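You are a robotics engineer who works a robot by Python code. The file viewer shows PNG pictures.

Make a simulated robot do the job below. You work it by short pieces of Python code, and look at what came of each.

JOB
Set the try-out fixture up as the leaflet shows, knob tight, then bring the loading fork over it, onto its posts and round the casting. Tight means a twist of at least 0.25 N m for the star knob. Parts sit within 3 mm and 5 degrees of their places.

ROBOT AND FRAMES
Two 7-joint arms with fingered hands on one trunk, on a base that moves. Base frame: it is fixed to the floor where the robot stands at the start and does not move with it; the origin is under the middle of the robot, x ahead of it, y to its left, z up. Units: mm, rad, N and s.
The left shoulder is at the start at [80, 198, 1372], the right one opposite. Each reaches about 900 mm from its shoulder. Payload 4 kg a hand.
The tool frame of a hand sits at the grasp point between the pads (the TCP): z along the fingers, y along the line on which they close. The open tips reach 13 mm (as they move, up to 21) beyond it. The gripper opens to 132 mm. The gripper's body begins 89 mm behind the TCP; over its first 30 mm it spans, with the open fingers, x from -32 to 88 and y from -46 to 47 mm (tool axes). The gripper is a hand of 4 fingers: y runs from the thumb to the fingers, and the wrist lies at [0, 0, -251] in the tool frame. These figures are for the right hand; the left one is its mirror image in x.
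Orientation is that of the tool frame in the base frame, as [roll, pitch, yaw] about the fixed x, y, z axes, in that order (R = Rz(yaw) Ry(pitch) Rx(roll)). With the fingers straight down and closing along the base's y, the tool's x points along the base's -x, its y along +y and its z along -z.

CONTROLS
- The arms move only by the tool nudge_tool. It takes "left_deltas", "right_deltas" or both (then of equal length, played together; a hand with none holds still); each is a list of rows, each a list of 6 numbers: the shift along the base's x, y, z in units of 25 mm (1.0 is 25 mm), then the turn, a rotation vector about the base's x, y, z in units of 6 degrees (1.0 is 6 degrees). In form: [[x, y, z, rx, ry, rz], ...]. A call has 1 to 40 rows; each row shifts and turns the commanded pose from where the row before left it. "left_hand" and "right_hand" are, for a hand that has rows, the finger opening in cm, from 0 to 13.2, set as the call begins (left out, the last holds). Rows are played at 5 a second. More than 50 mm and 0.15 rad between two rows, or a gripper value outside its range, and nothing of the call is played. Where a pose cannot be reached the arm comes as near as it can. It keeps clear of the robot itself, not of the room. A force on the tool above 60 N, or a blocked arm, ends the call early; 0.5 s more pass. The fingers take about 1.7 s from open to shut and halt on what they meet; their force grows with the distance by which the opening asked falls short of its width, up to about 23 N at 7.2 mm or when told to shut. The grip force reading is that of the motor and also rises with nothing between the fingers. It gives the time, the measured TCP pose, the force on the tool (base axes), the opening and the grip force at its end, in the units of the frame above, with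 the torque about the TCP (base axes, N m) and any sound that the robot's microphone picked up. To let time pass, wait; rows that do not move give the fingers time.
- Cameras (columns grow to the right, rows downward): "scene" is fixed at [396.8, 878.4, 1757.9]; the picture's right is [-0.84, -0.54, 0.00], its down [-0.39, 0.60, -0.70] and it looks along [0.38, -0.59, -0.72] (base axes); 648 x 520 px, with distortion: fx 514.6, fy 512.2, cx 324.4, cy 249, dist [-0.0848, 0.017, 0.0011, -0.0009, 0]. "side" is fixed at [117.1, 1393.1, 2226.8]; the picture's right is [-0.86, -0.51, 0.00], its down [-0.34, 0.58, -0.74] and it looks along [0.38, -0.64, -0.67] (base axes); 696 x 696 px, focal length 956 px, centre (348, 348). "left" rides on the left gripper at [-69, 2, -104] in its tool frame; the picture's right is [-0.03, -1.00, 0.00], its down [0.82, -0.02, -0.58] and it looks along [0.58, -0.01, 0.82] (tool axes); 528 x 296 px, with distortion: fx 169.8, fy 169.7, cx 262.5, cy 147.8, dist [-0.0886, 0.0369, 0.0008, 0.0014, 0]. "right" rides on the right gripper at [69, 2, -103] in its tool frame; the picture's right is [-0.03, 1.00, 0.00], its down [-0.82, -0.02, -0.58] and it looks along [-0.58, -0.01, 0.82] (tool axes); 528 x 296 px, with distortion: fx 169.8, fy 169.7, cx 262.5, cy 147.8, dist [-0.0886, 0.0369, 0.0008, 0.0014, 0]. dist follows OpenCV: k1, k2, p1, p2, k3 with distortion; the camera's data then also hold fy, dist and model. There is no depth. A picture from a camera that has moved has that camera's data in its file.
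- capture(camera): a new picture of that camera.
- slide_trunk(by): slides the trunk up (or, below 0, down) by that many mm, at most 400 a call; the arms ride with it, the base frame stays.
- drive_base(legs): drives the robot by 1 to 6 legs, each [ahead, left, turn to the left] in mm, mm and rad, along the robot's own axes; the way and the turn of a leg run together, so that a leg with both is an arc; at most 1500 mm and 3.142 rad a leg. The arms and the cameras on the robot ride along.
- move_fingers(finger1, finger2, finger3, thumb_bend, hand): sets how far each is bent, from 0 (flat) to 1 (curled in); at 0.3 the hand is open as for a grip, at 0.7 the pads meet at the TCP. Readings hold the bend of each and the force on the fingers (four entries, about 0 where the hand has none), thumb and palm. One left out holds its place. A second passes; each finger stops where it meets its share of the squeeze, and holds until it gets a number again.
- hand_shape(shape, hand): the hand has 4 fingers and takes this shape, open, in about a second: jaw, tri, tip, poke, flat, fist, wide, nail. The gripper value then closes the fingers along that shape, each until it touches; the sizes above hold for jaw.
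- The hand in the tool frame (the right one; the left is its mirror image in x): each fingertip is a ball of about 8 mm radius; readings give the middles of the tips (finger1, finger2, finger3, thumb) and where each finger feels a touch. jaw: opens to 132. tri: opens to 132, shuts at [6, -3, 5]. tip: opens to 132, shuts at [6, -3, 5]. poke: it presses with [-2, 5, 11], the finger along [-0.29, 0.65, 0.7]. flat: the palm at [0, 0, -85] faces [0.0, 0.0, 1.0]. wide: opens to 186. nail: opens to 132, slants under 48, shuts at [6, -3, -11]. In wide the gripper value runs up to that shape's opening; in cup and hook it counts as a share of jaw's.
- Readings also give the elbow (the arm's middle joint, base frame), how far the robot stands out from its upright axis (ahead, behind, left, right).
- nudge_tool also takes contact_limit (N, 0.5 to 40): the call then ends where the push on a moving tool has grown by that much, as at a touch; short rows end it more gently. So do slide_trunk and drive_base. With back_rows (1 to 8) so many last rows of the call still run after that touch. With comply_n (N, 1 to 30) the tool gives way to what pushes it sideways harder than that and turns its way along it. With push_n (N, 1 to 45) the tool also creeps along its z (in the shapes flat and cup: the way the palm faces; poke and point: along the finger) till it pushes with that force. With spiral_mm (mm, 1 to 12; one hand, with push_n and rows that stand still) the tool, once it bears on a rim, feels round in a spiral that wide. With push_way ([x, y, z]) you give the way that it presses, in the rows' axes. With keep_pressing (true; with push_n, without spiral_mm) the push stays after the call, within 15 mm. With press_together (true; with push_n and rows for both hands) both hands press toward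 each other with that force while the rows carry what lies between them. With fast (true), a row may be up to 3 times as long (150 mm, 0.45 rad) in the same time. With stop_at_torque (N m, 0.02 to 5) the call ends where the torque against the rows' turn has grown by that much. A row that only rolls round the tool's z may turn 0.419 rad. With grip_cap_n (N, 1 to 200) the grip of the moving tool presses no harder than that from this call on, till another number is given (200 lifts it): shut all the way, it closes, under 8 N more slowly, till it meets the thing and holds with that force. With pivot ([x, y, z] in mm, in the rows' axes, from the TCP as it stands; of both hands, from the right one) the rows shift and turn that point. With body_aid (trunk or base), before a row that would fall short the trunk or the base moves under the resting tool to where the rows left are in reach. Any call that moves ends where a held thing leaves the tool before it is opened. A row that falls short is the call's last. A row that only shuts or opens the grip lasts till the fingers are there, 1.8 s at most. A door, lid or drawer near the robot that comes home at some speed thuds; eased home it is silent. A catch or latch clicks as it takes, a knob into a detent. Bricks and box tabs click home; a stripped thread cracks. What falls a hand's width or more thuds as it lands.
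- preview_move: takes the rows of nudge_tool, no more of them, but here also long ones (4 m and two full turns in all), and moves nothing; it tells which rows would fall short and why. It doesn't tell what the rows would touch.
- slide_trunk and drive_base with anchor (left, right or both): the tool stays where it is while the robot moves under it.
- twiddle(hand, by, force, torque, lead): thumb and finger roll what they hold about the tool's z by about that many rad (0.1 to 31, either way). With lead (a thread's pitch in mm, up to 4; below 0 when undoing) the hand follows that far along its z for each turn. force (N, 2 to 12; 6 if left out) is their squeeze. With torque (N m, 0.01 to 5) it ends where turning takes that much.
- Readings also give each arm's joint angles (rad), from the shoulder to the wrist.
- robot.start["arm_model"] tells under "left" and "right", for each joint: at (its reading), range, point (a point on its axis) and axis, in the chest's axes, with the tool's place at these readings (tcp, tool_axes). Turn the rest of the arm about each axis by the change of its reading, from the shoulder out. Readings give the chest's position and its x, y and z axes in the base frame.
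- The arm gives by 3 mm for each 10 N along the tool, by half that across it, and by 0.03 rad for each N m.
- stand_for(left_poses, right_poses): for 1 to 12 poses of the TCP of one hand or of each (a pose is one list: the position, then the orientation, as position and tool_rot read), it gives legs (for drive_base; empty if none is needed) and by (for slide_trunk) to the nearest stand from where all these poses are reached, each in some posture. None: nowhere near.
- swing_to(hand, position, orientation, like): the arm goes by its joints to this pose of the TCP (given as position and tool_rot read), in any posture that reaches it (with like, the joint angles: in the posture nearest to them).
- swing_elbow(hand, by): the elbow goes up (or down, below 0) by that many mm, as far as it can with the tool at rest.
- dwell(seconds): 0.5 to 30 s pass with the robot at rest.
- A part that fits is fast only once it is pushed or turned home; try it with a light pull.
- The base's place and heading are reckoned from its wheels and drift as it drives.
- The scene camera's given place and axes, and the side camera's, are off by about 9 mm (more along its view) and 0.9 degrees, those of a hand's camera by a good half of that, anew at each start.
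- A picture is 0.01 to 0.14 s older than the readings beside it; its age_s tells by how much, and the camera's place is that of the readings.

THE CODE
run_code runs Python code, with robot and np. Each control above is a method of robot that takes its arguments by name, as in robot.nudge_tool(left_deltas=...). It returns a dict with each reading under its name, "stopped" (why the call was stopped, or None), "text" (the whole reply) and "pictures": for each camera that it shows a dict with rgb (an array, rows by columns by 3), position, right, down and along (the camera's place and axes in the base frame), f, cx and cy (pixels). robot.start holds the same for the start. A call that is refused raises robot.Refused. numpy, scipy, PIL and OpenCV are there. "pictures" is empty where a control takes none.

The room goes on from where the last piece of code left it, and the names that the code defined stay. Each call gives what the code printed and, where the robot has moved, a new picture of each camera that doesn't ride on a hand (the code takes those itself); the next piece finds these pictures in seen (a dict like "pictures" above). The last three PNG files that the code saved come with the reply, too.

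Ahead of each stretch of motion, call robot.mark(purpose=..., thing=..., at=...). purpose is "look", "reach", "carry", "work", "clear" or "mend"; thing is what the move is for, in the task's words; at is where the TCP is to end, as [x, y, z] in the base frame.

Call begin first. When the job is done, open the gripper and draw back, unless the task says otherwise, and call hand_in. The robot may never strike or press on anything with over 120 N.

Request:
begin()

```text
The code runs in /workdir/runs/start0.
clock: 0.0
left_position: [375.3, 98.7, 987.0]
left_tool_rot: [3.141, 0.0, 3.141]
left_contact_force: [0.1, -0.2, -0.5]
left_ft_torque: [0.01, 0.01, 0.02]
left_grip_width: 131.7
left_grasp_force: 0.0
left_shape: jaw
left_bend: [0.3, 0.3, 0.3, 0.3]
left_finger forces: [0.0, 0.0, 0.0, 0.1, 0.1, 0.1]
left_fingertips: [[-18.0, 74.0, 4.7], [19.0, 74.1, 5.3], [17.5, -73.6, 4.8], [-18.1, -74.1, 4.9]]
left_joint angles: [-0.321, -0.738, 1.41, 1.346, 1.977, 2.717, -2.414]
left_elbow: [99.5, 189.4, 1140.4]
right_position: [385.3, -248.7, 987.7]
right_tool_rot: [3.141, -0.003, 3.14]
right_contact_force: [-0.2, 0.3, -0.9]
right_ft_torque: [0.01, 0.0, 0.02]
right_grip_width: 131.4
right_grasp_force: 0.1
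right_shape: jaw
right_bend: [0.3, 0.3, 0.3, 0.3]
right_finger forces: [0.0, 0.0, 0.1, 0.0, 0.0, 0.1]
right_fingertips: [[18.3, 73.9, 4.9], [-18.8, 73.5, 5.2], [-18.0, -74.1, 6.1], [18.4, -74.6, 4.9]]
right_joint angles: [0.164, -0.677, 1.309, 1.429, 1.847, 2.861, 0.112]
right_elbow: [104.9, -200.5, 1127.5]
trunk travel left (down, up): [-782.0, 58.0]
robot x, y, heading: [1.2, 3.8, 0.004]
stands out: [471.0, 275.0, 303.0, 331.0]
chest position: [1.0, 1.1, 1372.0]
chest axes: [[1.0, 0.0, -0.0011], [0.0, 1.0, 0.0003], [0.0011, -0.0003, 1.0]]
at 0 s; pictures: scene, side
```

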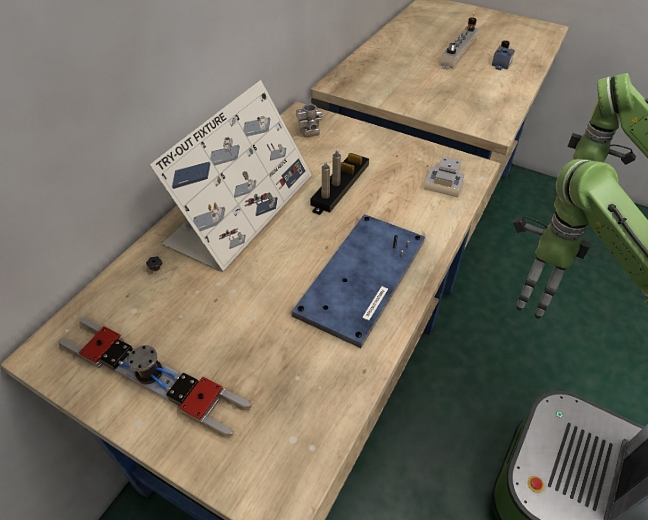

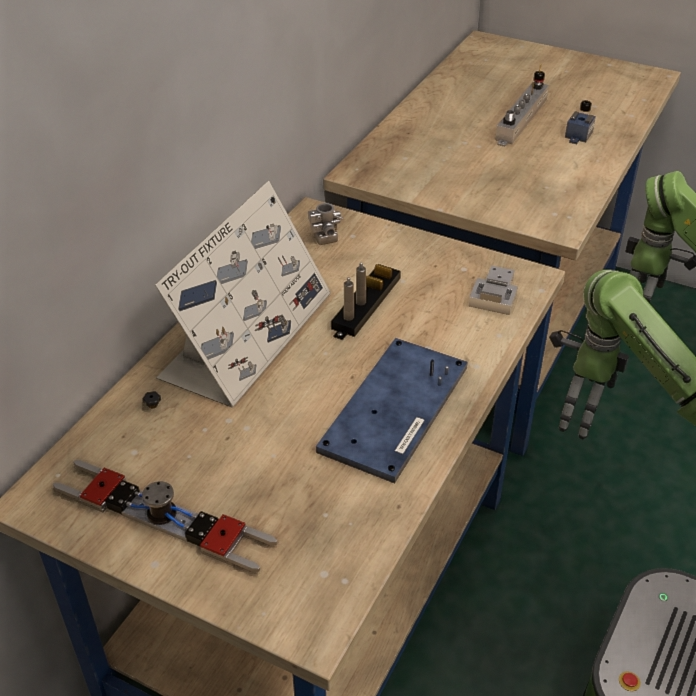

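```python
import numpy as np, cv2, pickle
from PIL import Image
st=robot.start
print(st.keys())
for k,p in st['pictures'].items():
    print(k,{a:(b if a!='rgb' else b.shape) for a,b in p.items()})
print(st['arm_model'])
def crop(p,box,s=4,name='c.png'):
    im=Image.fromarray(p['rgb'] if isinstance(p,dict) else p).crop(box)
    im=im.resize((int(im.width*s),int(im.height*s)),Image.BICUBIC); im.save(name); return im
S=st['pictures']
crop(S['side'],(150,170,350,420),5,'a.png')
crop(S['scene'],(140,70,330,280),5,'b.png')
```

```text
dict_keys(['stopped', 'text', 'clock', 'left_position', 'left_tool_rot', 'left_contact_force', 'left_ft_torque', 'left_grip_width', 'left_grasp_force', 'left_shape', 'left_bend', 'left_finger forces', 'left_fingertips', 'left_joint angles', 'left_elbow', 'right_position', 'right_tool_rot', 'right_contact_force', 'right_ft_torque', 'right_grip_width', 'right_grasp_force', 'right_shape', 'right_bend', 'right_finger forces', 'right_fingertips', 'right_joint angles', 'right_elbow', 'trunk travel left (down, up)', 'robot x, y, heading', 'stands out', 'chest position', 'chest axes', 'pictures', 'arm_model'])
scene {'position': array([ 396.8,  878.4, 1757.9]), 'right': array([-0.8416, -0.5401,  0.    ]), 'down': array([-0.3868,  0.6027, -0.6979]), 'along': array([ 0.377 , -0.5874, -0.7162]), 'f': 514.6, 'cx': 324.4, 'cy': 249.0, 'fy': 512.2, 'dist': array([-0.0848,  0.017 ,  0.0011, -0.0009,  0.    ]), 'model': 'radial', 'age_s': 0.089, 'rgb': (520, 648, 3)}
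right {'position': array([ 317.5, -246. , 1090.8]), 'right': array([2.640e-02, 9.997e-01, 2.000e-04]), 'down': array([ 0.8168, -0.0216,  0.5765]), 'along': array([ 0.5763, -0.015 , -0.8171]), 'f': 169.8, 'cx': 262.5, 'cy': 147.8, 'fy': 169.7, 'dist': array([-0.0886,  0.0369,  0.0008,  0.0014,  0.    ]), 'model': 'radial', 'age_s': 0.101, 'rgb': (296, 528, 3)}
left {'position': array([ 445.8,   99.2, 1089.3]), 'right': array([ 0.026 , -0.9997, -0.002 ]), 'down': array([-0.8157, -0.0224,  0.5781]), 'along': array([-0.5781, -0.0134, -0.8159]), 'f': 169.8, 'cx': 262.5, 'cy': 147.8, 'fy': 169.7, 'dist': array([-0.0886,  0.0369,  0.0008,  0.0014,  0.    ]), 'model': 'radial', 'age_s': 0.11, 'rgb': (296, 528, 3)}
side {'position': array([ 117.1, 1393.1, 2226.8]), 'right': array([-0.8597, -0.5108,  0.    ]), 'down': array([-0.3422,  0.5759, -0.7425]), 'along': array([ 0.3792, -0.6383, -0.6699]), 'f': 956.1, 'cx': 348.0, 'cy': 348.0, 'age_s': 0.099, 'rgb': (696, 696, 3)}
{'left': {'at': [-0.32132, -0.73758, 1.41023, 1.346, 1.97763, 2.71713, -2.41344], 'range': [[-1.8675, 1.8675], [-1.15192, 2.16421], [-0.45379, 1.65806], [0.03491, 2.56563], [-2.86234, 2.86234], [-2.86234, 2.86234], [-3.00197, 3.00197]], 'point': [[78.4, 197.9, 100.2], [78.5, 197.9, 0.2], [-28.5, 233.5, -124.3], [97.6, 191.5, -233.0], [195.9, 158.8, -223.1], [373.3, 99.8, -133.0], [373.4, 99.8, -203.0]], 'axis': [[-0.0011, 0.0003, 1.0], [-0.3157, -0.9488, -0.0001], [-0.3157, -0.9488, -0.0001], [-0.3157, -0.9488, -0.0001], [-0.8547, 0.2845, -0.4342], [-0.6469, 0.5764, 0.4993], [-0.0011, 0.0003, 1.0]], 'slides': [False, False, False, False, False, False, False], 'tcp': [373.6, 99.7, -384.3], 'tool_axes': [[-1.0, -0.0001, -0.0011], [-0.0001, 1.0, -0.0003], [0.0011, -0.0003, -1.0]]}, 'right': {'at': [0.16458, -0.67719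, 1.30865, 1.4289, 1.84726, 2.85972, 0.11188], 'range': [[-1.8675, 1.8675], [-1.15192, 2.16421], [-0.45379, 1.65806], [0.03491, 2.56563], [-2.86234, 2.86234], [-2.86234, 2.86234], [-3.00197, 3.00197]], 'point': [[78.4, -197.2, 100.3], [78.5, -197.2, 0.3], [-25.2, -180.0, -130.7], [101.5, -201.0, -244.9], [203.2, -217.9, -230.6], [383.7, -247.9, -132.9], [383.8, -247.9, -202.9]], 'axis': [[0.0011, -0.0003, -1.0], [-0.1638, -0.9865, 0.0001], [-0.1638, -0.9865, 0.0001], [-0.1638, -0.9865, 0.0001], [0.8701, -0.1445, 0.4712], [0.8611, 0.0965, -0.4991], [0.0012, -0.0002, -1.0]], 'slides': [False, False, False, False, False, False, False], 'tcp': [384.0, -247.9, -384.2], 'tool_axes': [[-1.0, 0.0, -0.0012], [0.0, 1.0, -0.0002], [0.0012, -0.0002, -1.0]]}}
at 0 s; pictures: a.png, b.png
```

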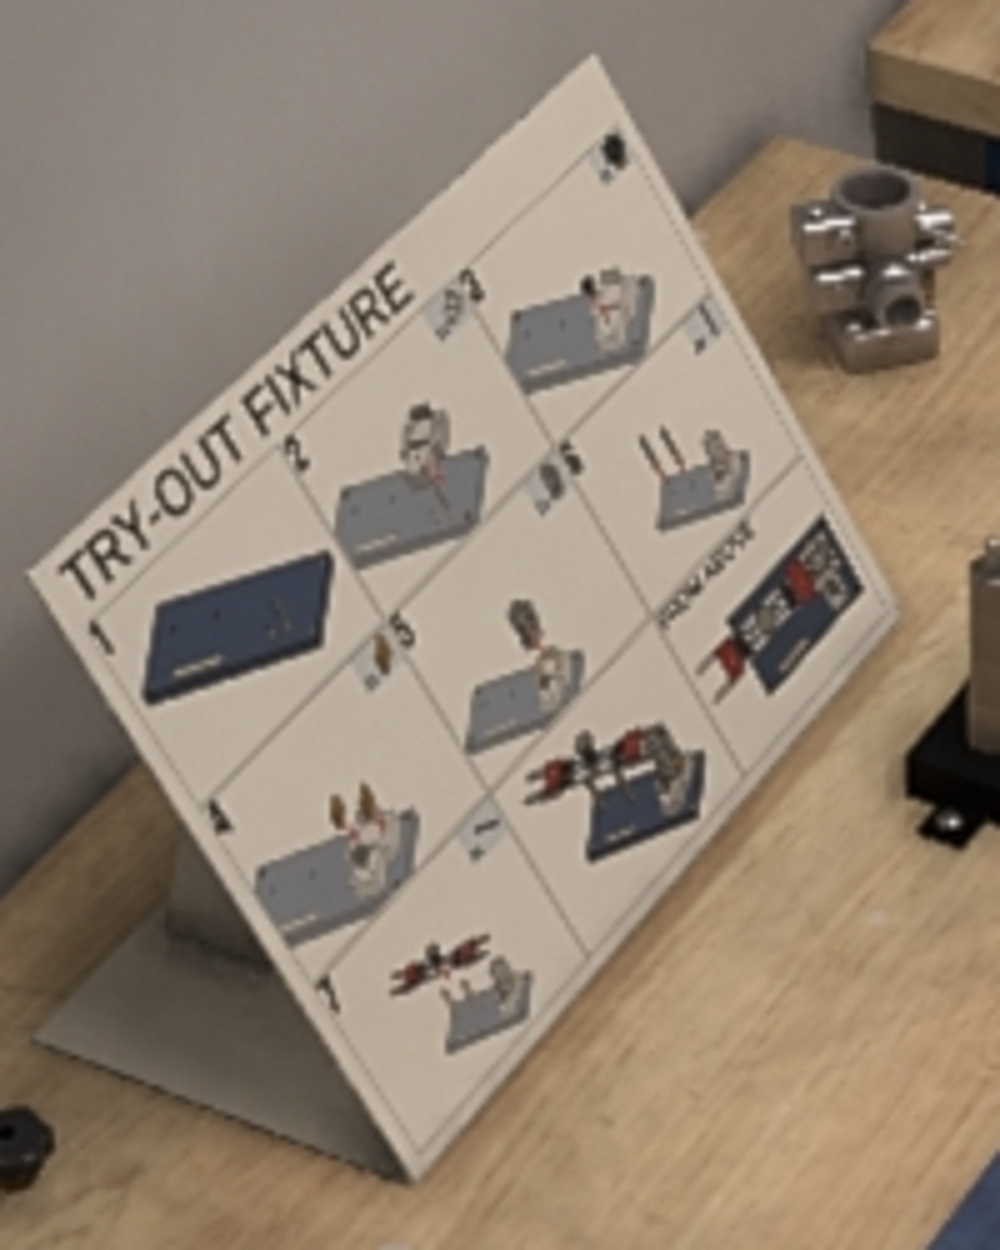

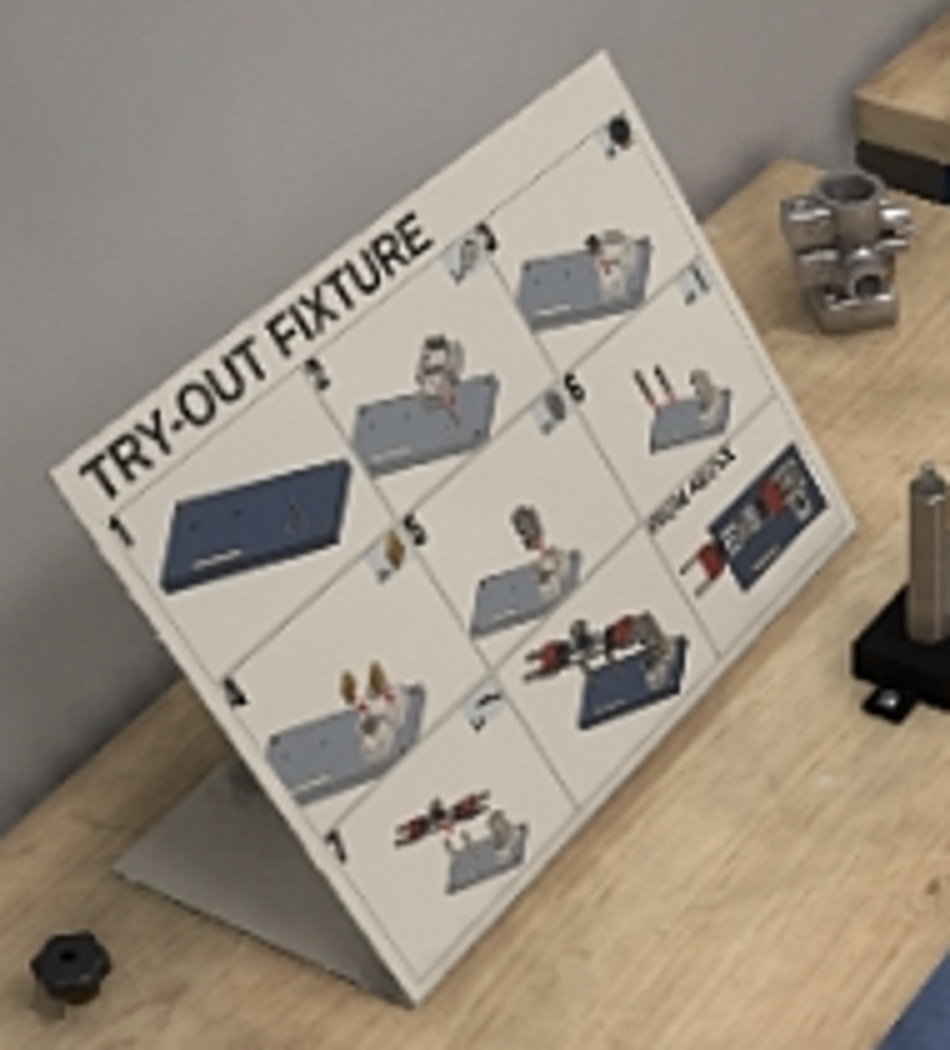

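```python
def cap(cam,n=1):
    ims=[]
    for i in range(n):
        r=robot.capture(camera=cam); p=r['pictures'][cam]; ims.append(p['rgb'].astype(np.float32))
    p=dict(p); p['rgb']=np.clip(np.mean(ims,0)+0.5,0,255).astype(np.uint8); p['std']=float(np.std(ims,0).mean())
    return p
sc0=cap('scene',8); sd0=cap('side',8)
print(sc0['std'],sd0['std'])
crop(sd0,(290,180,540,400),5,'a.png')
crop(sc0,(280,90,480,280),6,'b.png')
crop(sd0,(40,370,300,600),5,'c.png')
```

```text
0.6978441476821899 0.6906430721282959
at 0 s; pictures: a.png, b.png, c.png
```

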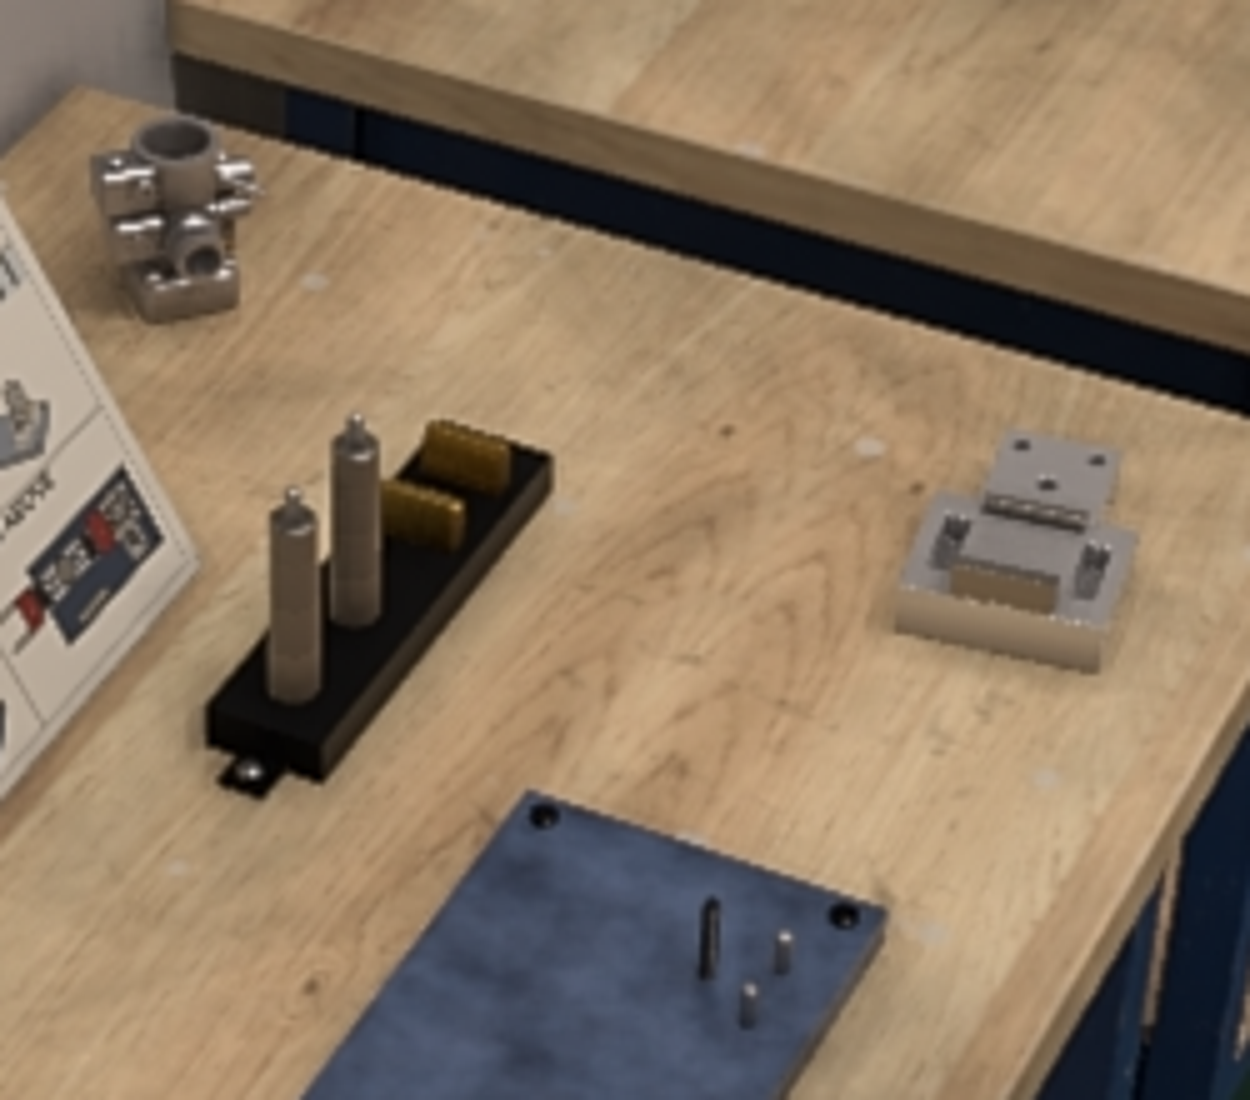

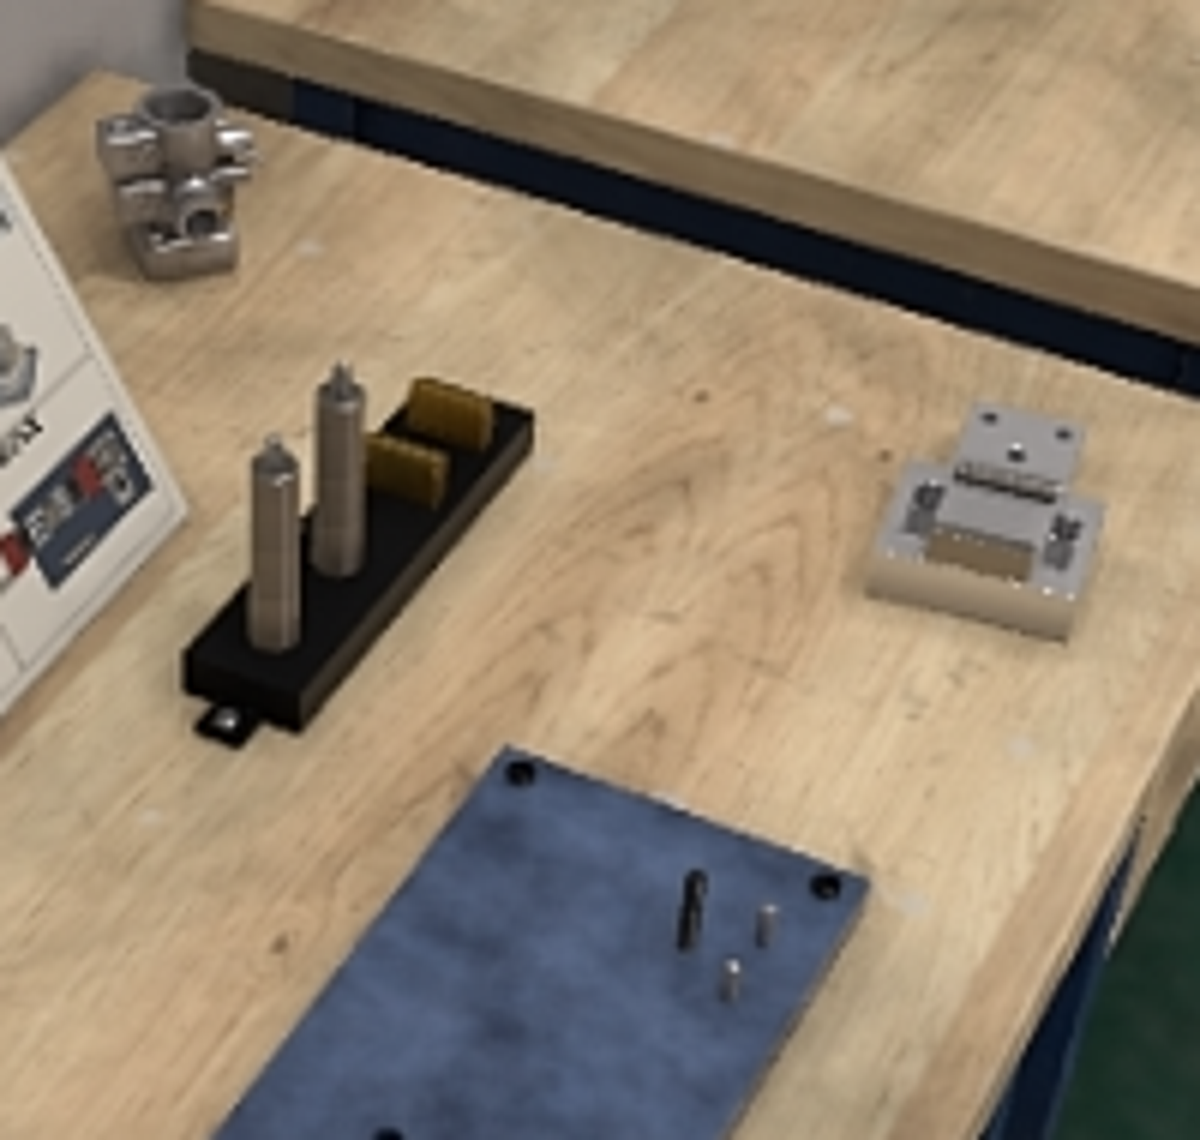

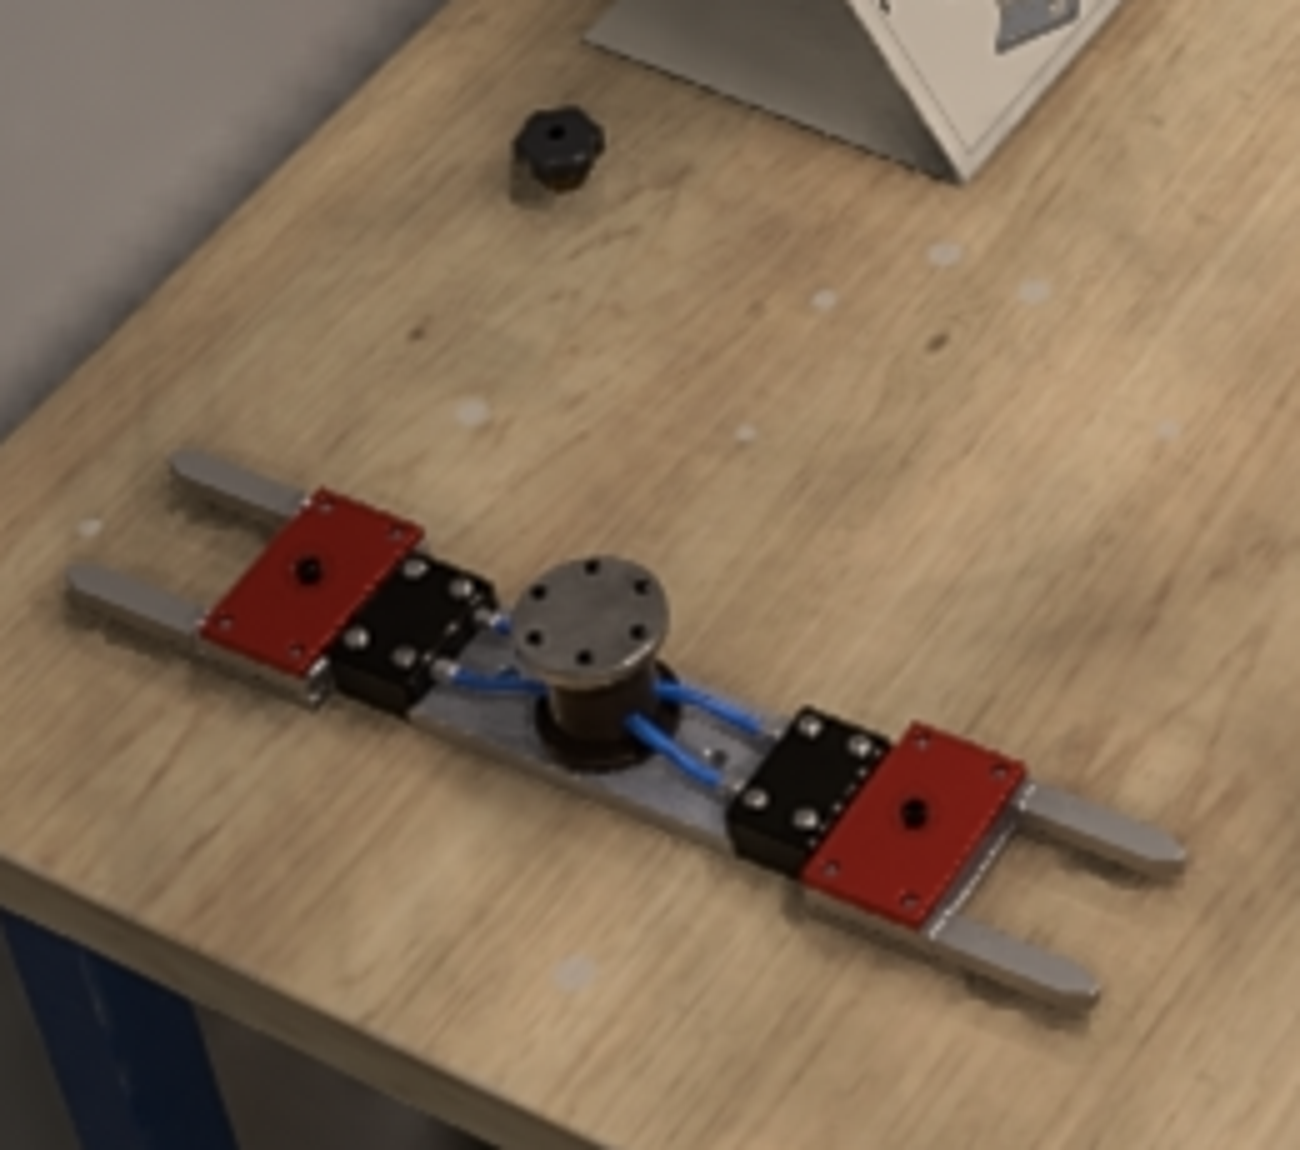

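```python
def camR(p): 
    R=np.array([p['right'],p['down'],p['along']],float)
    u,s,vt=np.linalg.svd(R); return u@vt
def K(p): return np.array([[p['f'],0,p['cx']],[0,p.get('fy',p['f']),p['cy']],[0,0,1.]])
def D(p): return np.array(p['dist'],float) if p.get('dist') is not None else np.zeros(5)
def proj(p,X):
    X=np.atleast_2d(np.array(X,float)); Y=(X-p['position'])@camR(p).T
    uv,_=cv2.projectPoints(Y,np.zeros(3),np.zeros(3),K(p),D(p)); return uv.reshape(-1,2)
def ray(p,uv):
    q=cv2.undistortPointsIter(np.array(uv,float).reshape(-1,1,2),K(p),D(p),None,None,(cv2.TERM_CRITERIA_COUNT|cv2.TERM_CRITERIA_EPS,100,1e-9)).reshape(-1,2)
    d=np.c_[q,np.ones(len(q))]@camR(p); return d/np.linalg.norm(d,axis=1)[:,None]
def onz(p,uv,z):
    d=ray(p,uv); t=(z-p['position'][2])/d[:,2]; return p['position']+d*t[:,None]
def tri(obs):
    A=np.zeros((3,3));b=np.zeros(3)
    for p,uv in obs:
        d=ray(p,uv)[0]; M=np.eye(3)-np.outer(d,d); A+=M; b+=M@p['position']
    X=np.linalg.solve(A,b); return X,[np.round(proj(p,X)[0]-np.array(uv),1) for p,uv in obs]
np.set_printoptions(precision=2,suppress=True,linewidth=160)
# leaflet corners: TL,TR,BR,BL
def c2(box,s,pts): return [((x+0.5)/s-0.5+box[0],(y+0.5)/s-0.5+box[1]) for x,y in pts]
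ls=c2((150,170),5,[(27,573),(594,54),(901,612),(413,1180)])
lc=c2((140,70),5,[(49,472),(603,49),(856,527),(415,1003)])
L=[]
for a,b in zip(ls,lc):
    X,e=tri([(sd0,a),(sc0,b)]); L.append(X); print(X,e)
L=np.array(L); print(np.linalg.norm(L[1]-L[0]),np.linalg.norm(L[3]-L[0]))
for p,pts,n in((sd0,ls,'a.png'),(sc0,lc,'b.png')):
    H=cv2.getPerspectiveTransform(np.float32(pts),np.float32([(0,0),(1400,0),(1400,1100),(0,1100)]))
    Image.fromarray(cv2.warpPerspective(p['rgb'],H,(1400,1100),flags=cv2.INTER_LANCZOS4)).save(n)
hl=cap('left',2);hr=cap('right',2)
Image.fromarray(np.vstack([hl['rgb'],hr['rgb']])).resize((1056,1184),Image.BICUBIC).save('c.png')
```

```text
[1124.89  383.63 1151.52] [array([ 1. , -6.2]), array([-0.9,  5.7])]
[1043.4   123.19 1248.08] [array([ 1.9, -1.6]), array([-1.8,  1.5])]
[ 753.92  369.26 1271.11] [array([ 2.9, -5. ]), array([-3.2,  5.2])]
[1043.18  316.49  821.75] [array([-3.1, -6.3]), array([2.6, 5.4])]
289.4762752772908 346.32149953549884
at 0 s; pictures: a.png, b.png, c.png
```

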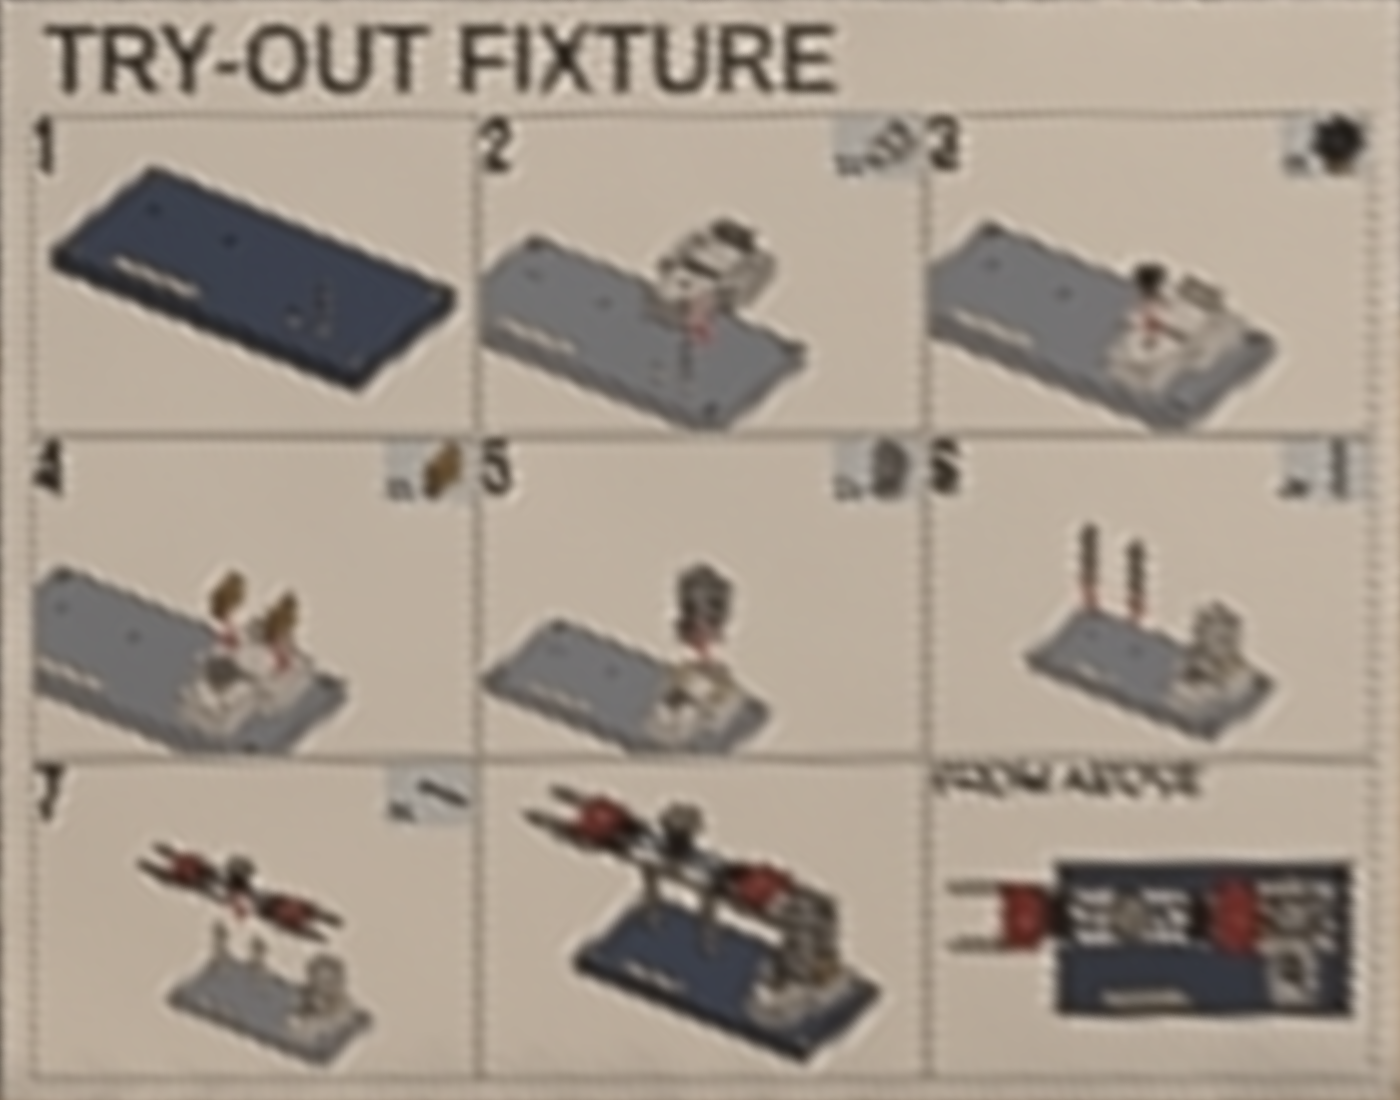

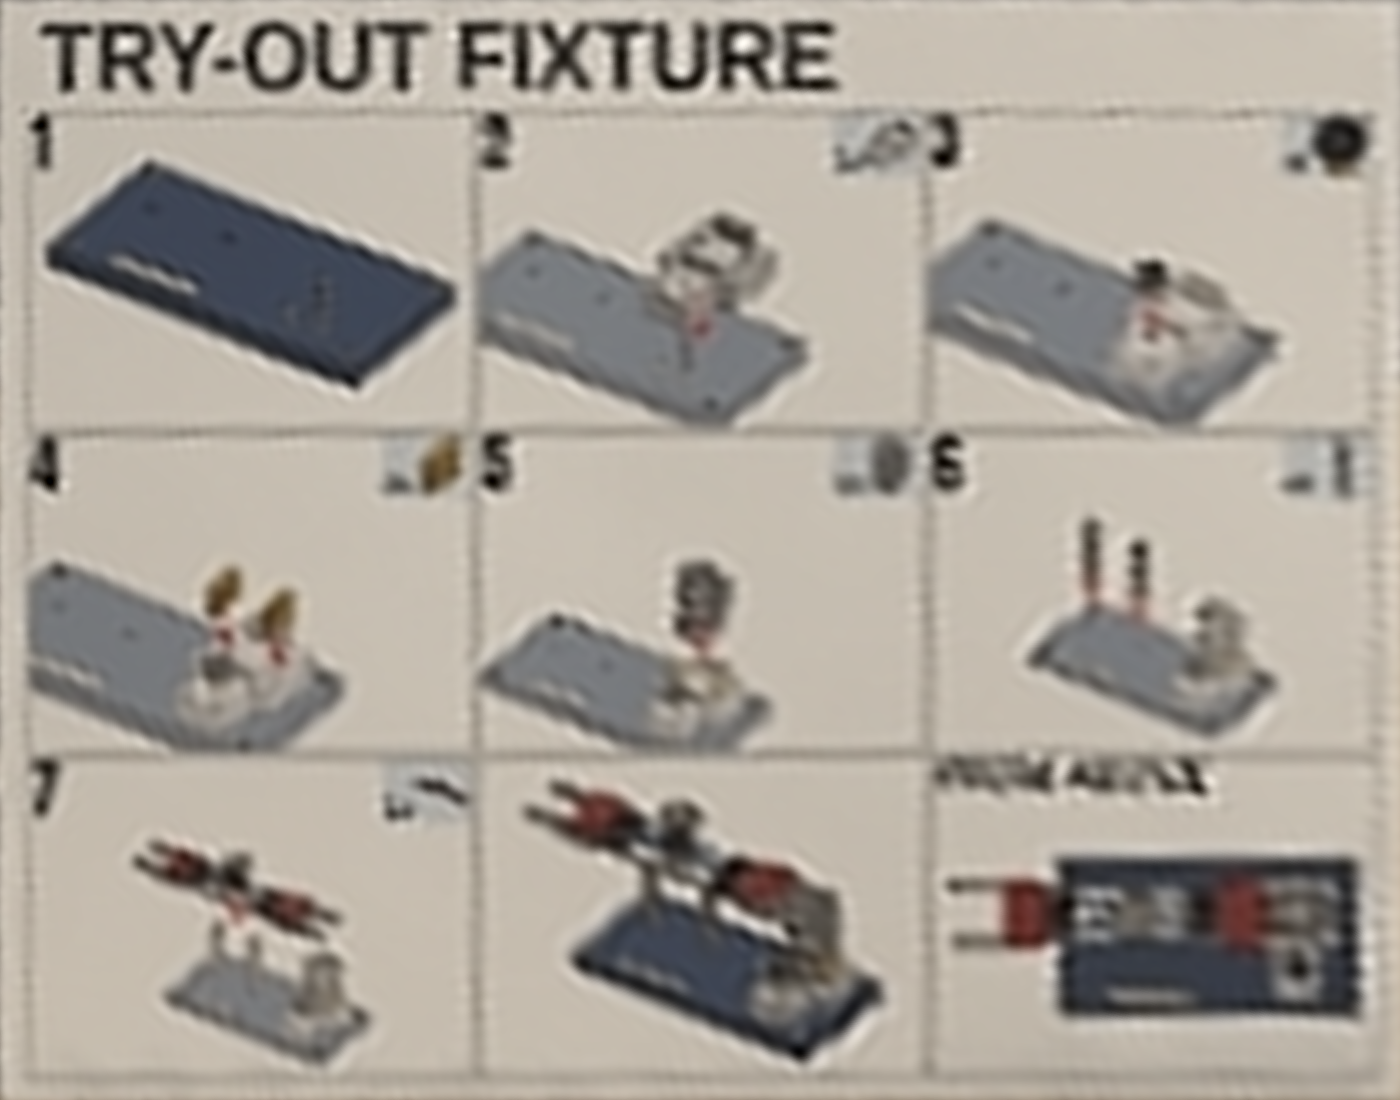

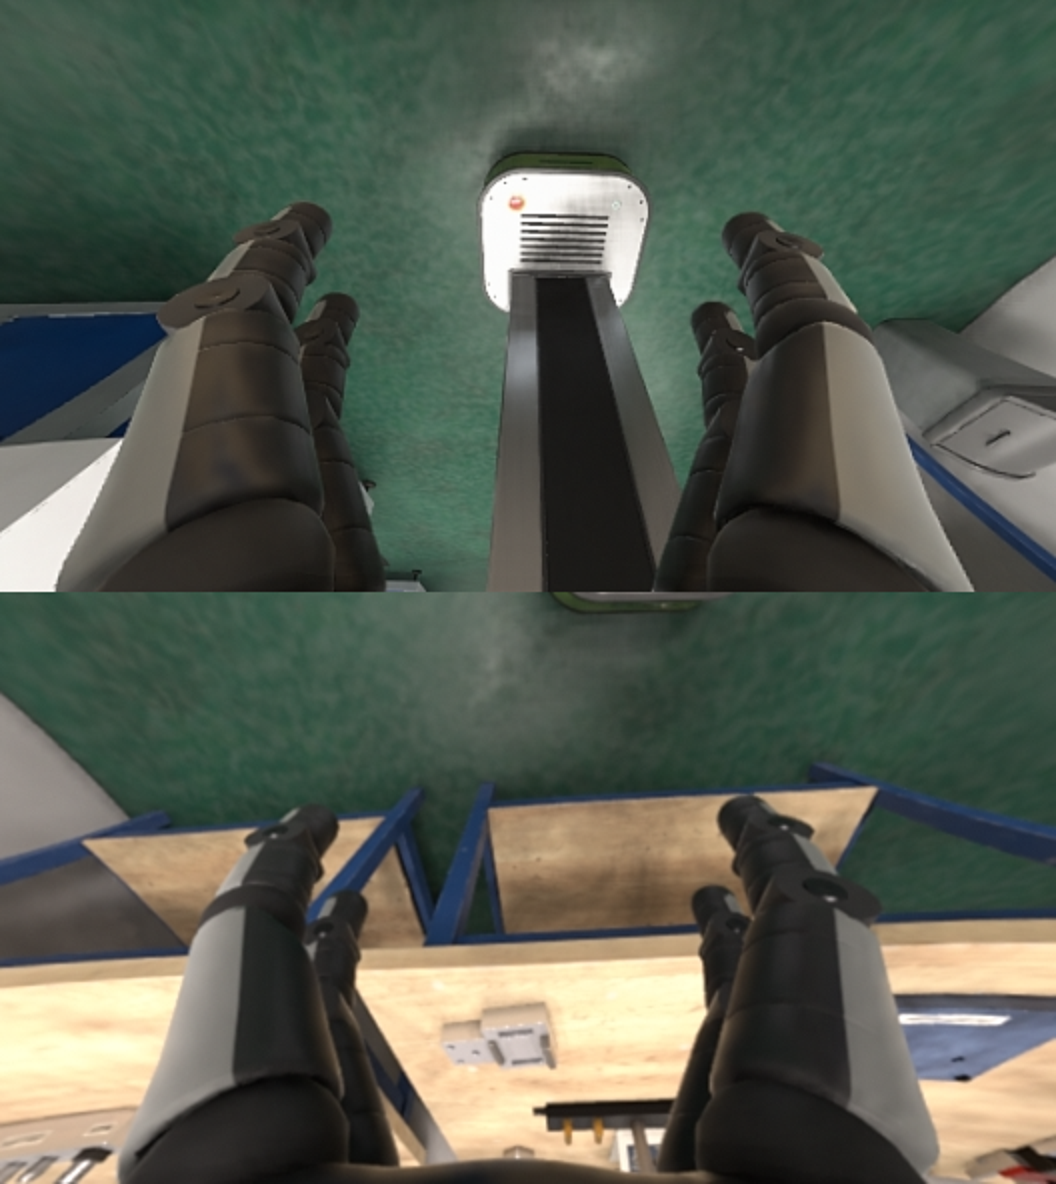

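```python
hr0=cap('right',8)
crop(hr0,(190,180,350,296),8,'a.png')
crop(hr0,(400,170,528,296),8,'b.png')
crop(sd0,(300,320,480,490),7,'c.png')
print({a:b for a,b in hr0.items() if a!='rgb'})
```

```text
{'position': array([ 317.5, -246. , 1090.8]), 'right': array([0.03, 1.  , 0.  ]), 'down': array([ 0.82, -0.02,  0.58]), 'along': array([ 0.58, -0.01, -0.82]), 'f': 169.8, 'cx': 262.5, 'cy': 147.8, 'fy': 169.7, 'dist': array([-0.09,  0.04,  0.  ,  0.  ,  0.  ]), 'model': 'radial', 'age_s': 0.101, 'std': 4.653711795806885}
at 0 s; pictures: a.png, b.png, c.png
```

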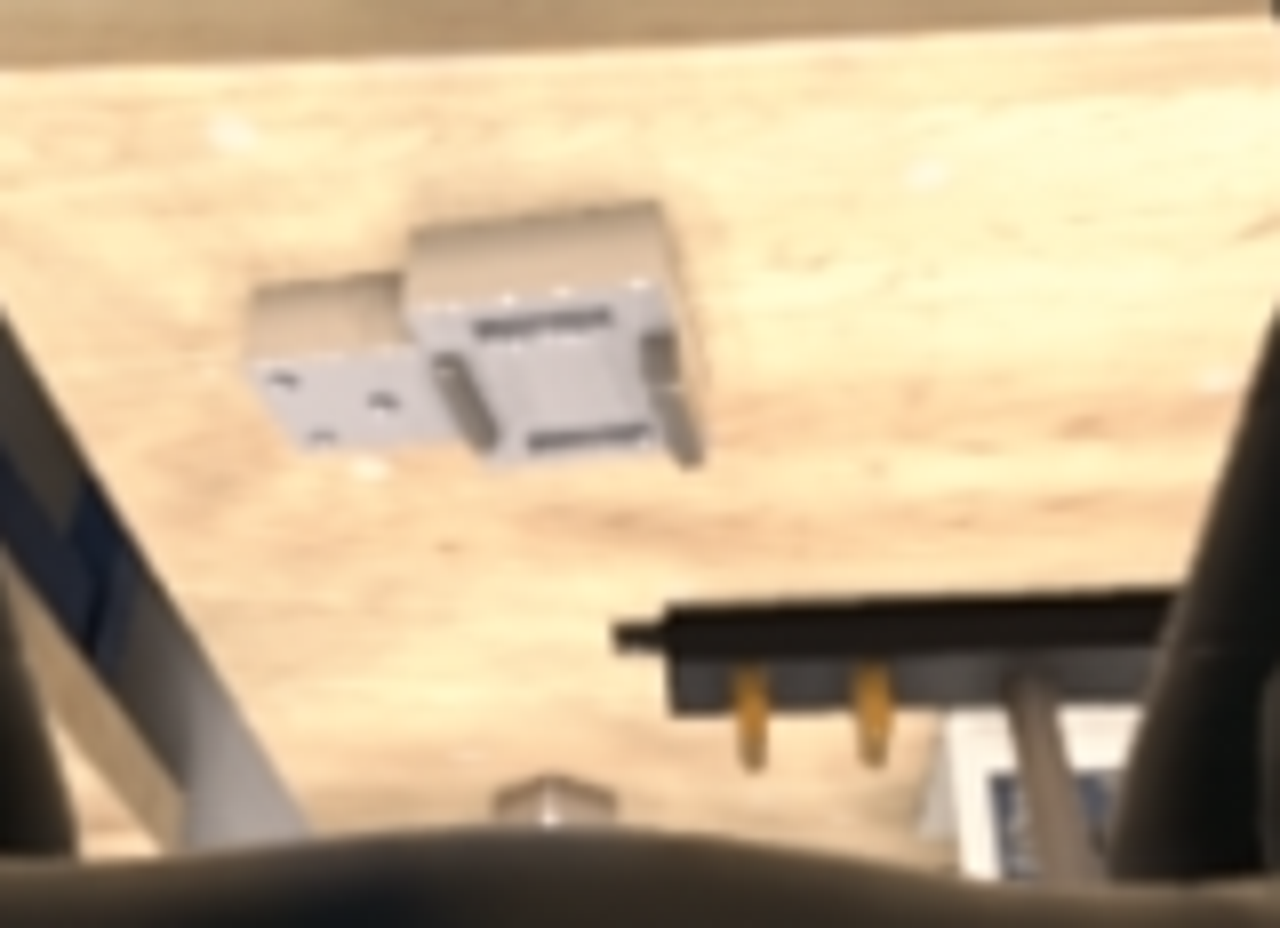

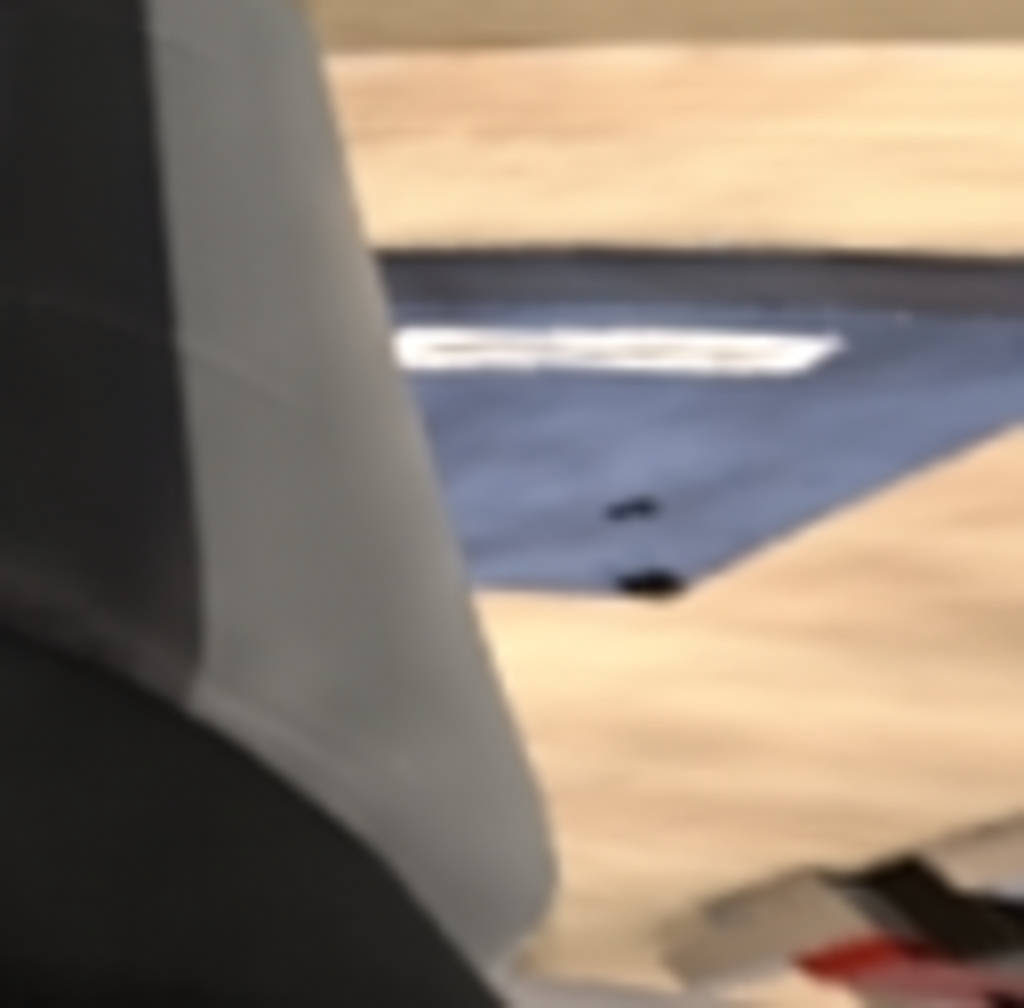

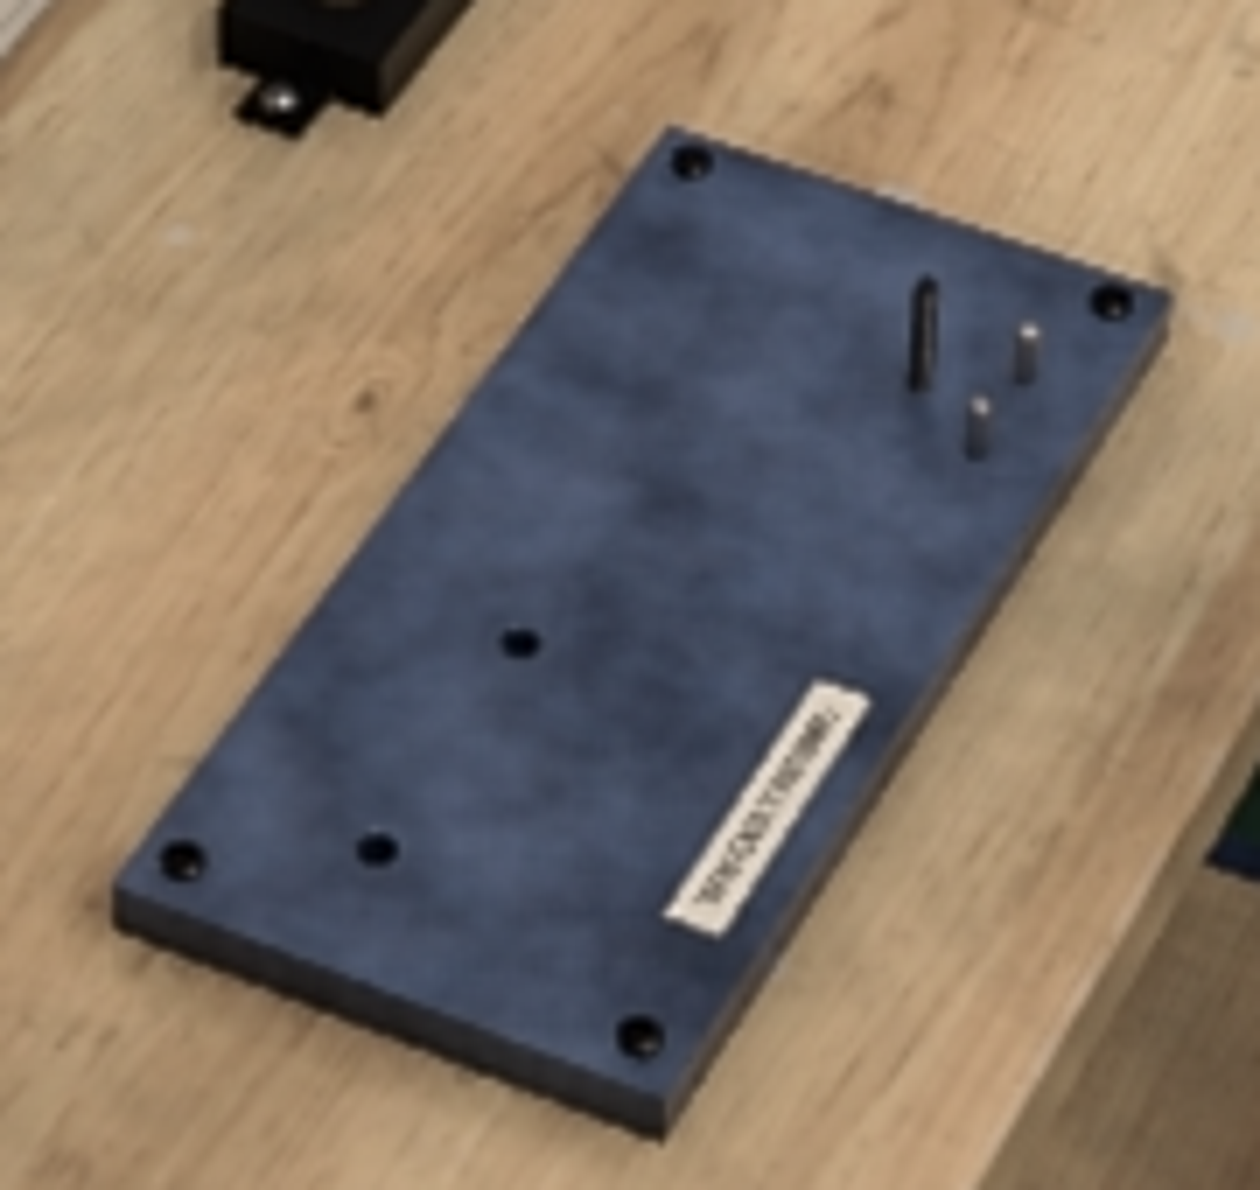

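```python
from scipy.optimize import least_squares
from scipy.spatial.transform import Rotation as Rot
ra=lambda x,y:c2((190,180),8,[(x,y)])[0]
rb=lambda x,y:c2((400,170),8,[(x,y)])[0]
sa=lambda x,y:c2((290,180),5,[(x,y)])[0]
sp=lambda x,y:c2((300,320),7,[(x,y)])[0]
sf=lambda x,y:c2((40,370),5,[(x,y)])[0]
ca=lambda x,y:c2((280,90),6,[(x,y)])[0]
crop(sc0,(280,200,440,360),7,'a.png')
crop(sc0,(40,240,330,470),4.5,'b.png')
crop(sd0,(0,440,460,696),3,'c.png')
T={'s1':(ra(925,175),sa(1045,777),ca(1020,747)),'s2':(ra(370,467),sa(868,447),ca(835,415)),'k1':(ra(447,547),sa(727,431),ca(701,396)),
'nh1':(ra(283,378),sa(1097,461),ca(1064,434)),'nh2':(ra(320,436),sa(1021,445),ca(989,417)),'nh3':(ra(383,401),sa(1047,484),ca(1016,454)),
'nc':(ra(658,203),sa(1097,671),ca(1065,640))}
for k,(a,b,c) in T.items(): print(k,tri([(hr0,a),(sd0,b),(sc0,c)]))
for a,b in ((rb(845,340),sp(718,937)),(rb(790,373),sp(664,914)),(rb(632,508),sp(377,849)),(rb(650,583),sp(183,861))): print(tri([(hr0,a),(sd0,b)]))
```

```text
s1 (array([ 655.18, -153.37,  837.29]), [array([-0.2, -0.2]), array([-3.1, -6.4]), array([2.3, 5.3])])
s2 (array([ 831.88, -339.91,  834.  ]), [array([ 0.5, -0.7]), array([-3.2, -7.3]), array([2.5, 5.1])])
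k1 (array([ 895.36, -315.47,  835.62]), [array([ 0.6, -0.8]), array([-3. , -7.5]), array([2.4, 5.1])])
nh1 (array([ 719.19, -350.56,  861.55]), [array([ 0.5, -0.7]), array([-2.9, -7.1]), array([2.2, 5.2])])
nh2 (array([ 755.47, -343.93,  861.42]), [array([ 0.5, -0.7]), array([-3. , -7.1]), array([2.3, 5.1])])
nh3 (array([ 731.75, -320.38,  862.75]), [array([ 0.3, -0.5]), array([-3. , -7.1]), array([2.3, 5.3])])
nc (array([ 665.66, -232.96,  837.66]), [array([-0.1, -0.1]), array([-3.3, -6.6]), array([2.5, 5.5])])
(array([658.27, 289.69, 861.13]), [array([ 1.3, -3.9]), array([-2.6, -4.1])])
(array([674.87, 289.8 , 861.43]), [array([ 1.1, -3.9]), array([-2.5, -4.2])])
(array([754.67, 307.9 , 860.97]), [array([ 0.7, -3.7]), array([-2.2, -4.5])])
(array([797.86, 339.82, 862.85]), [array([ 0.6, -3.8]), array([-2.2, -4.8])])
at 0 s; pictures: a.png, b.png, c.png
```

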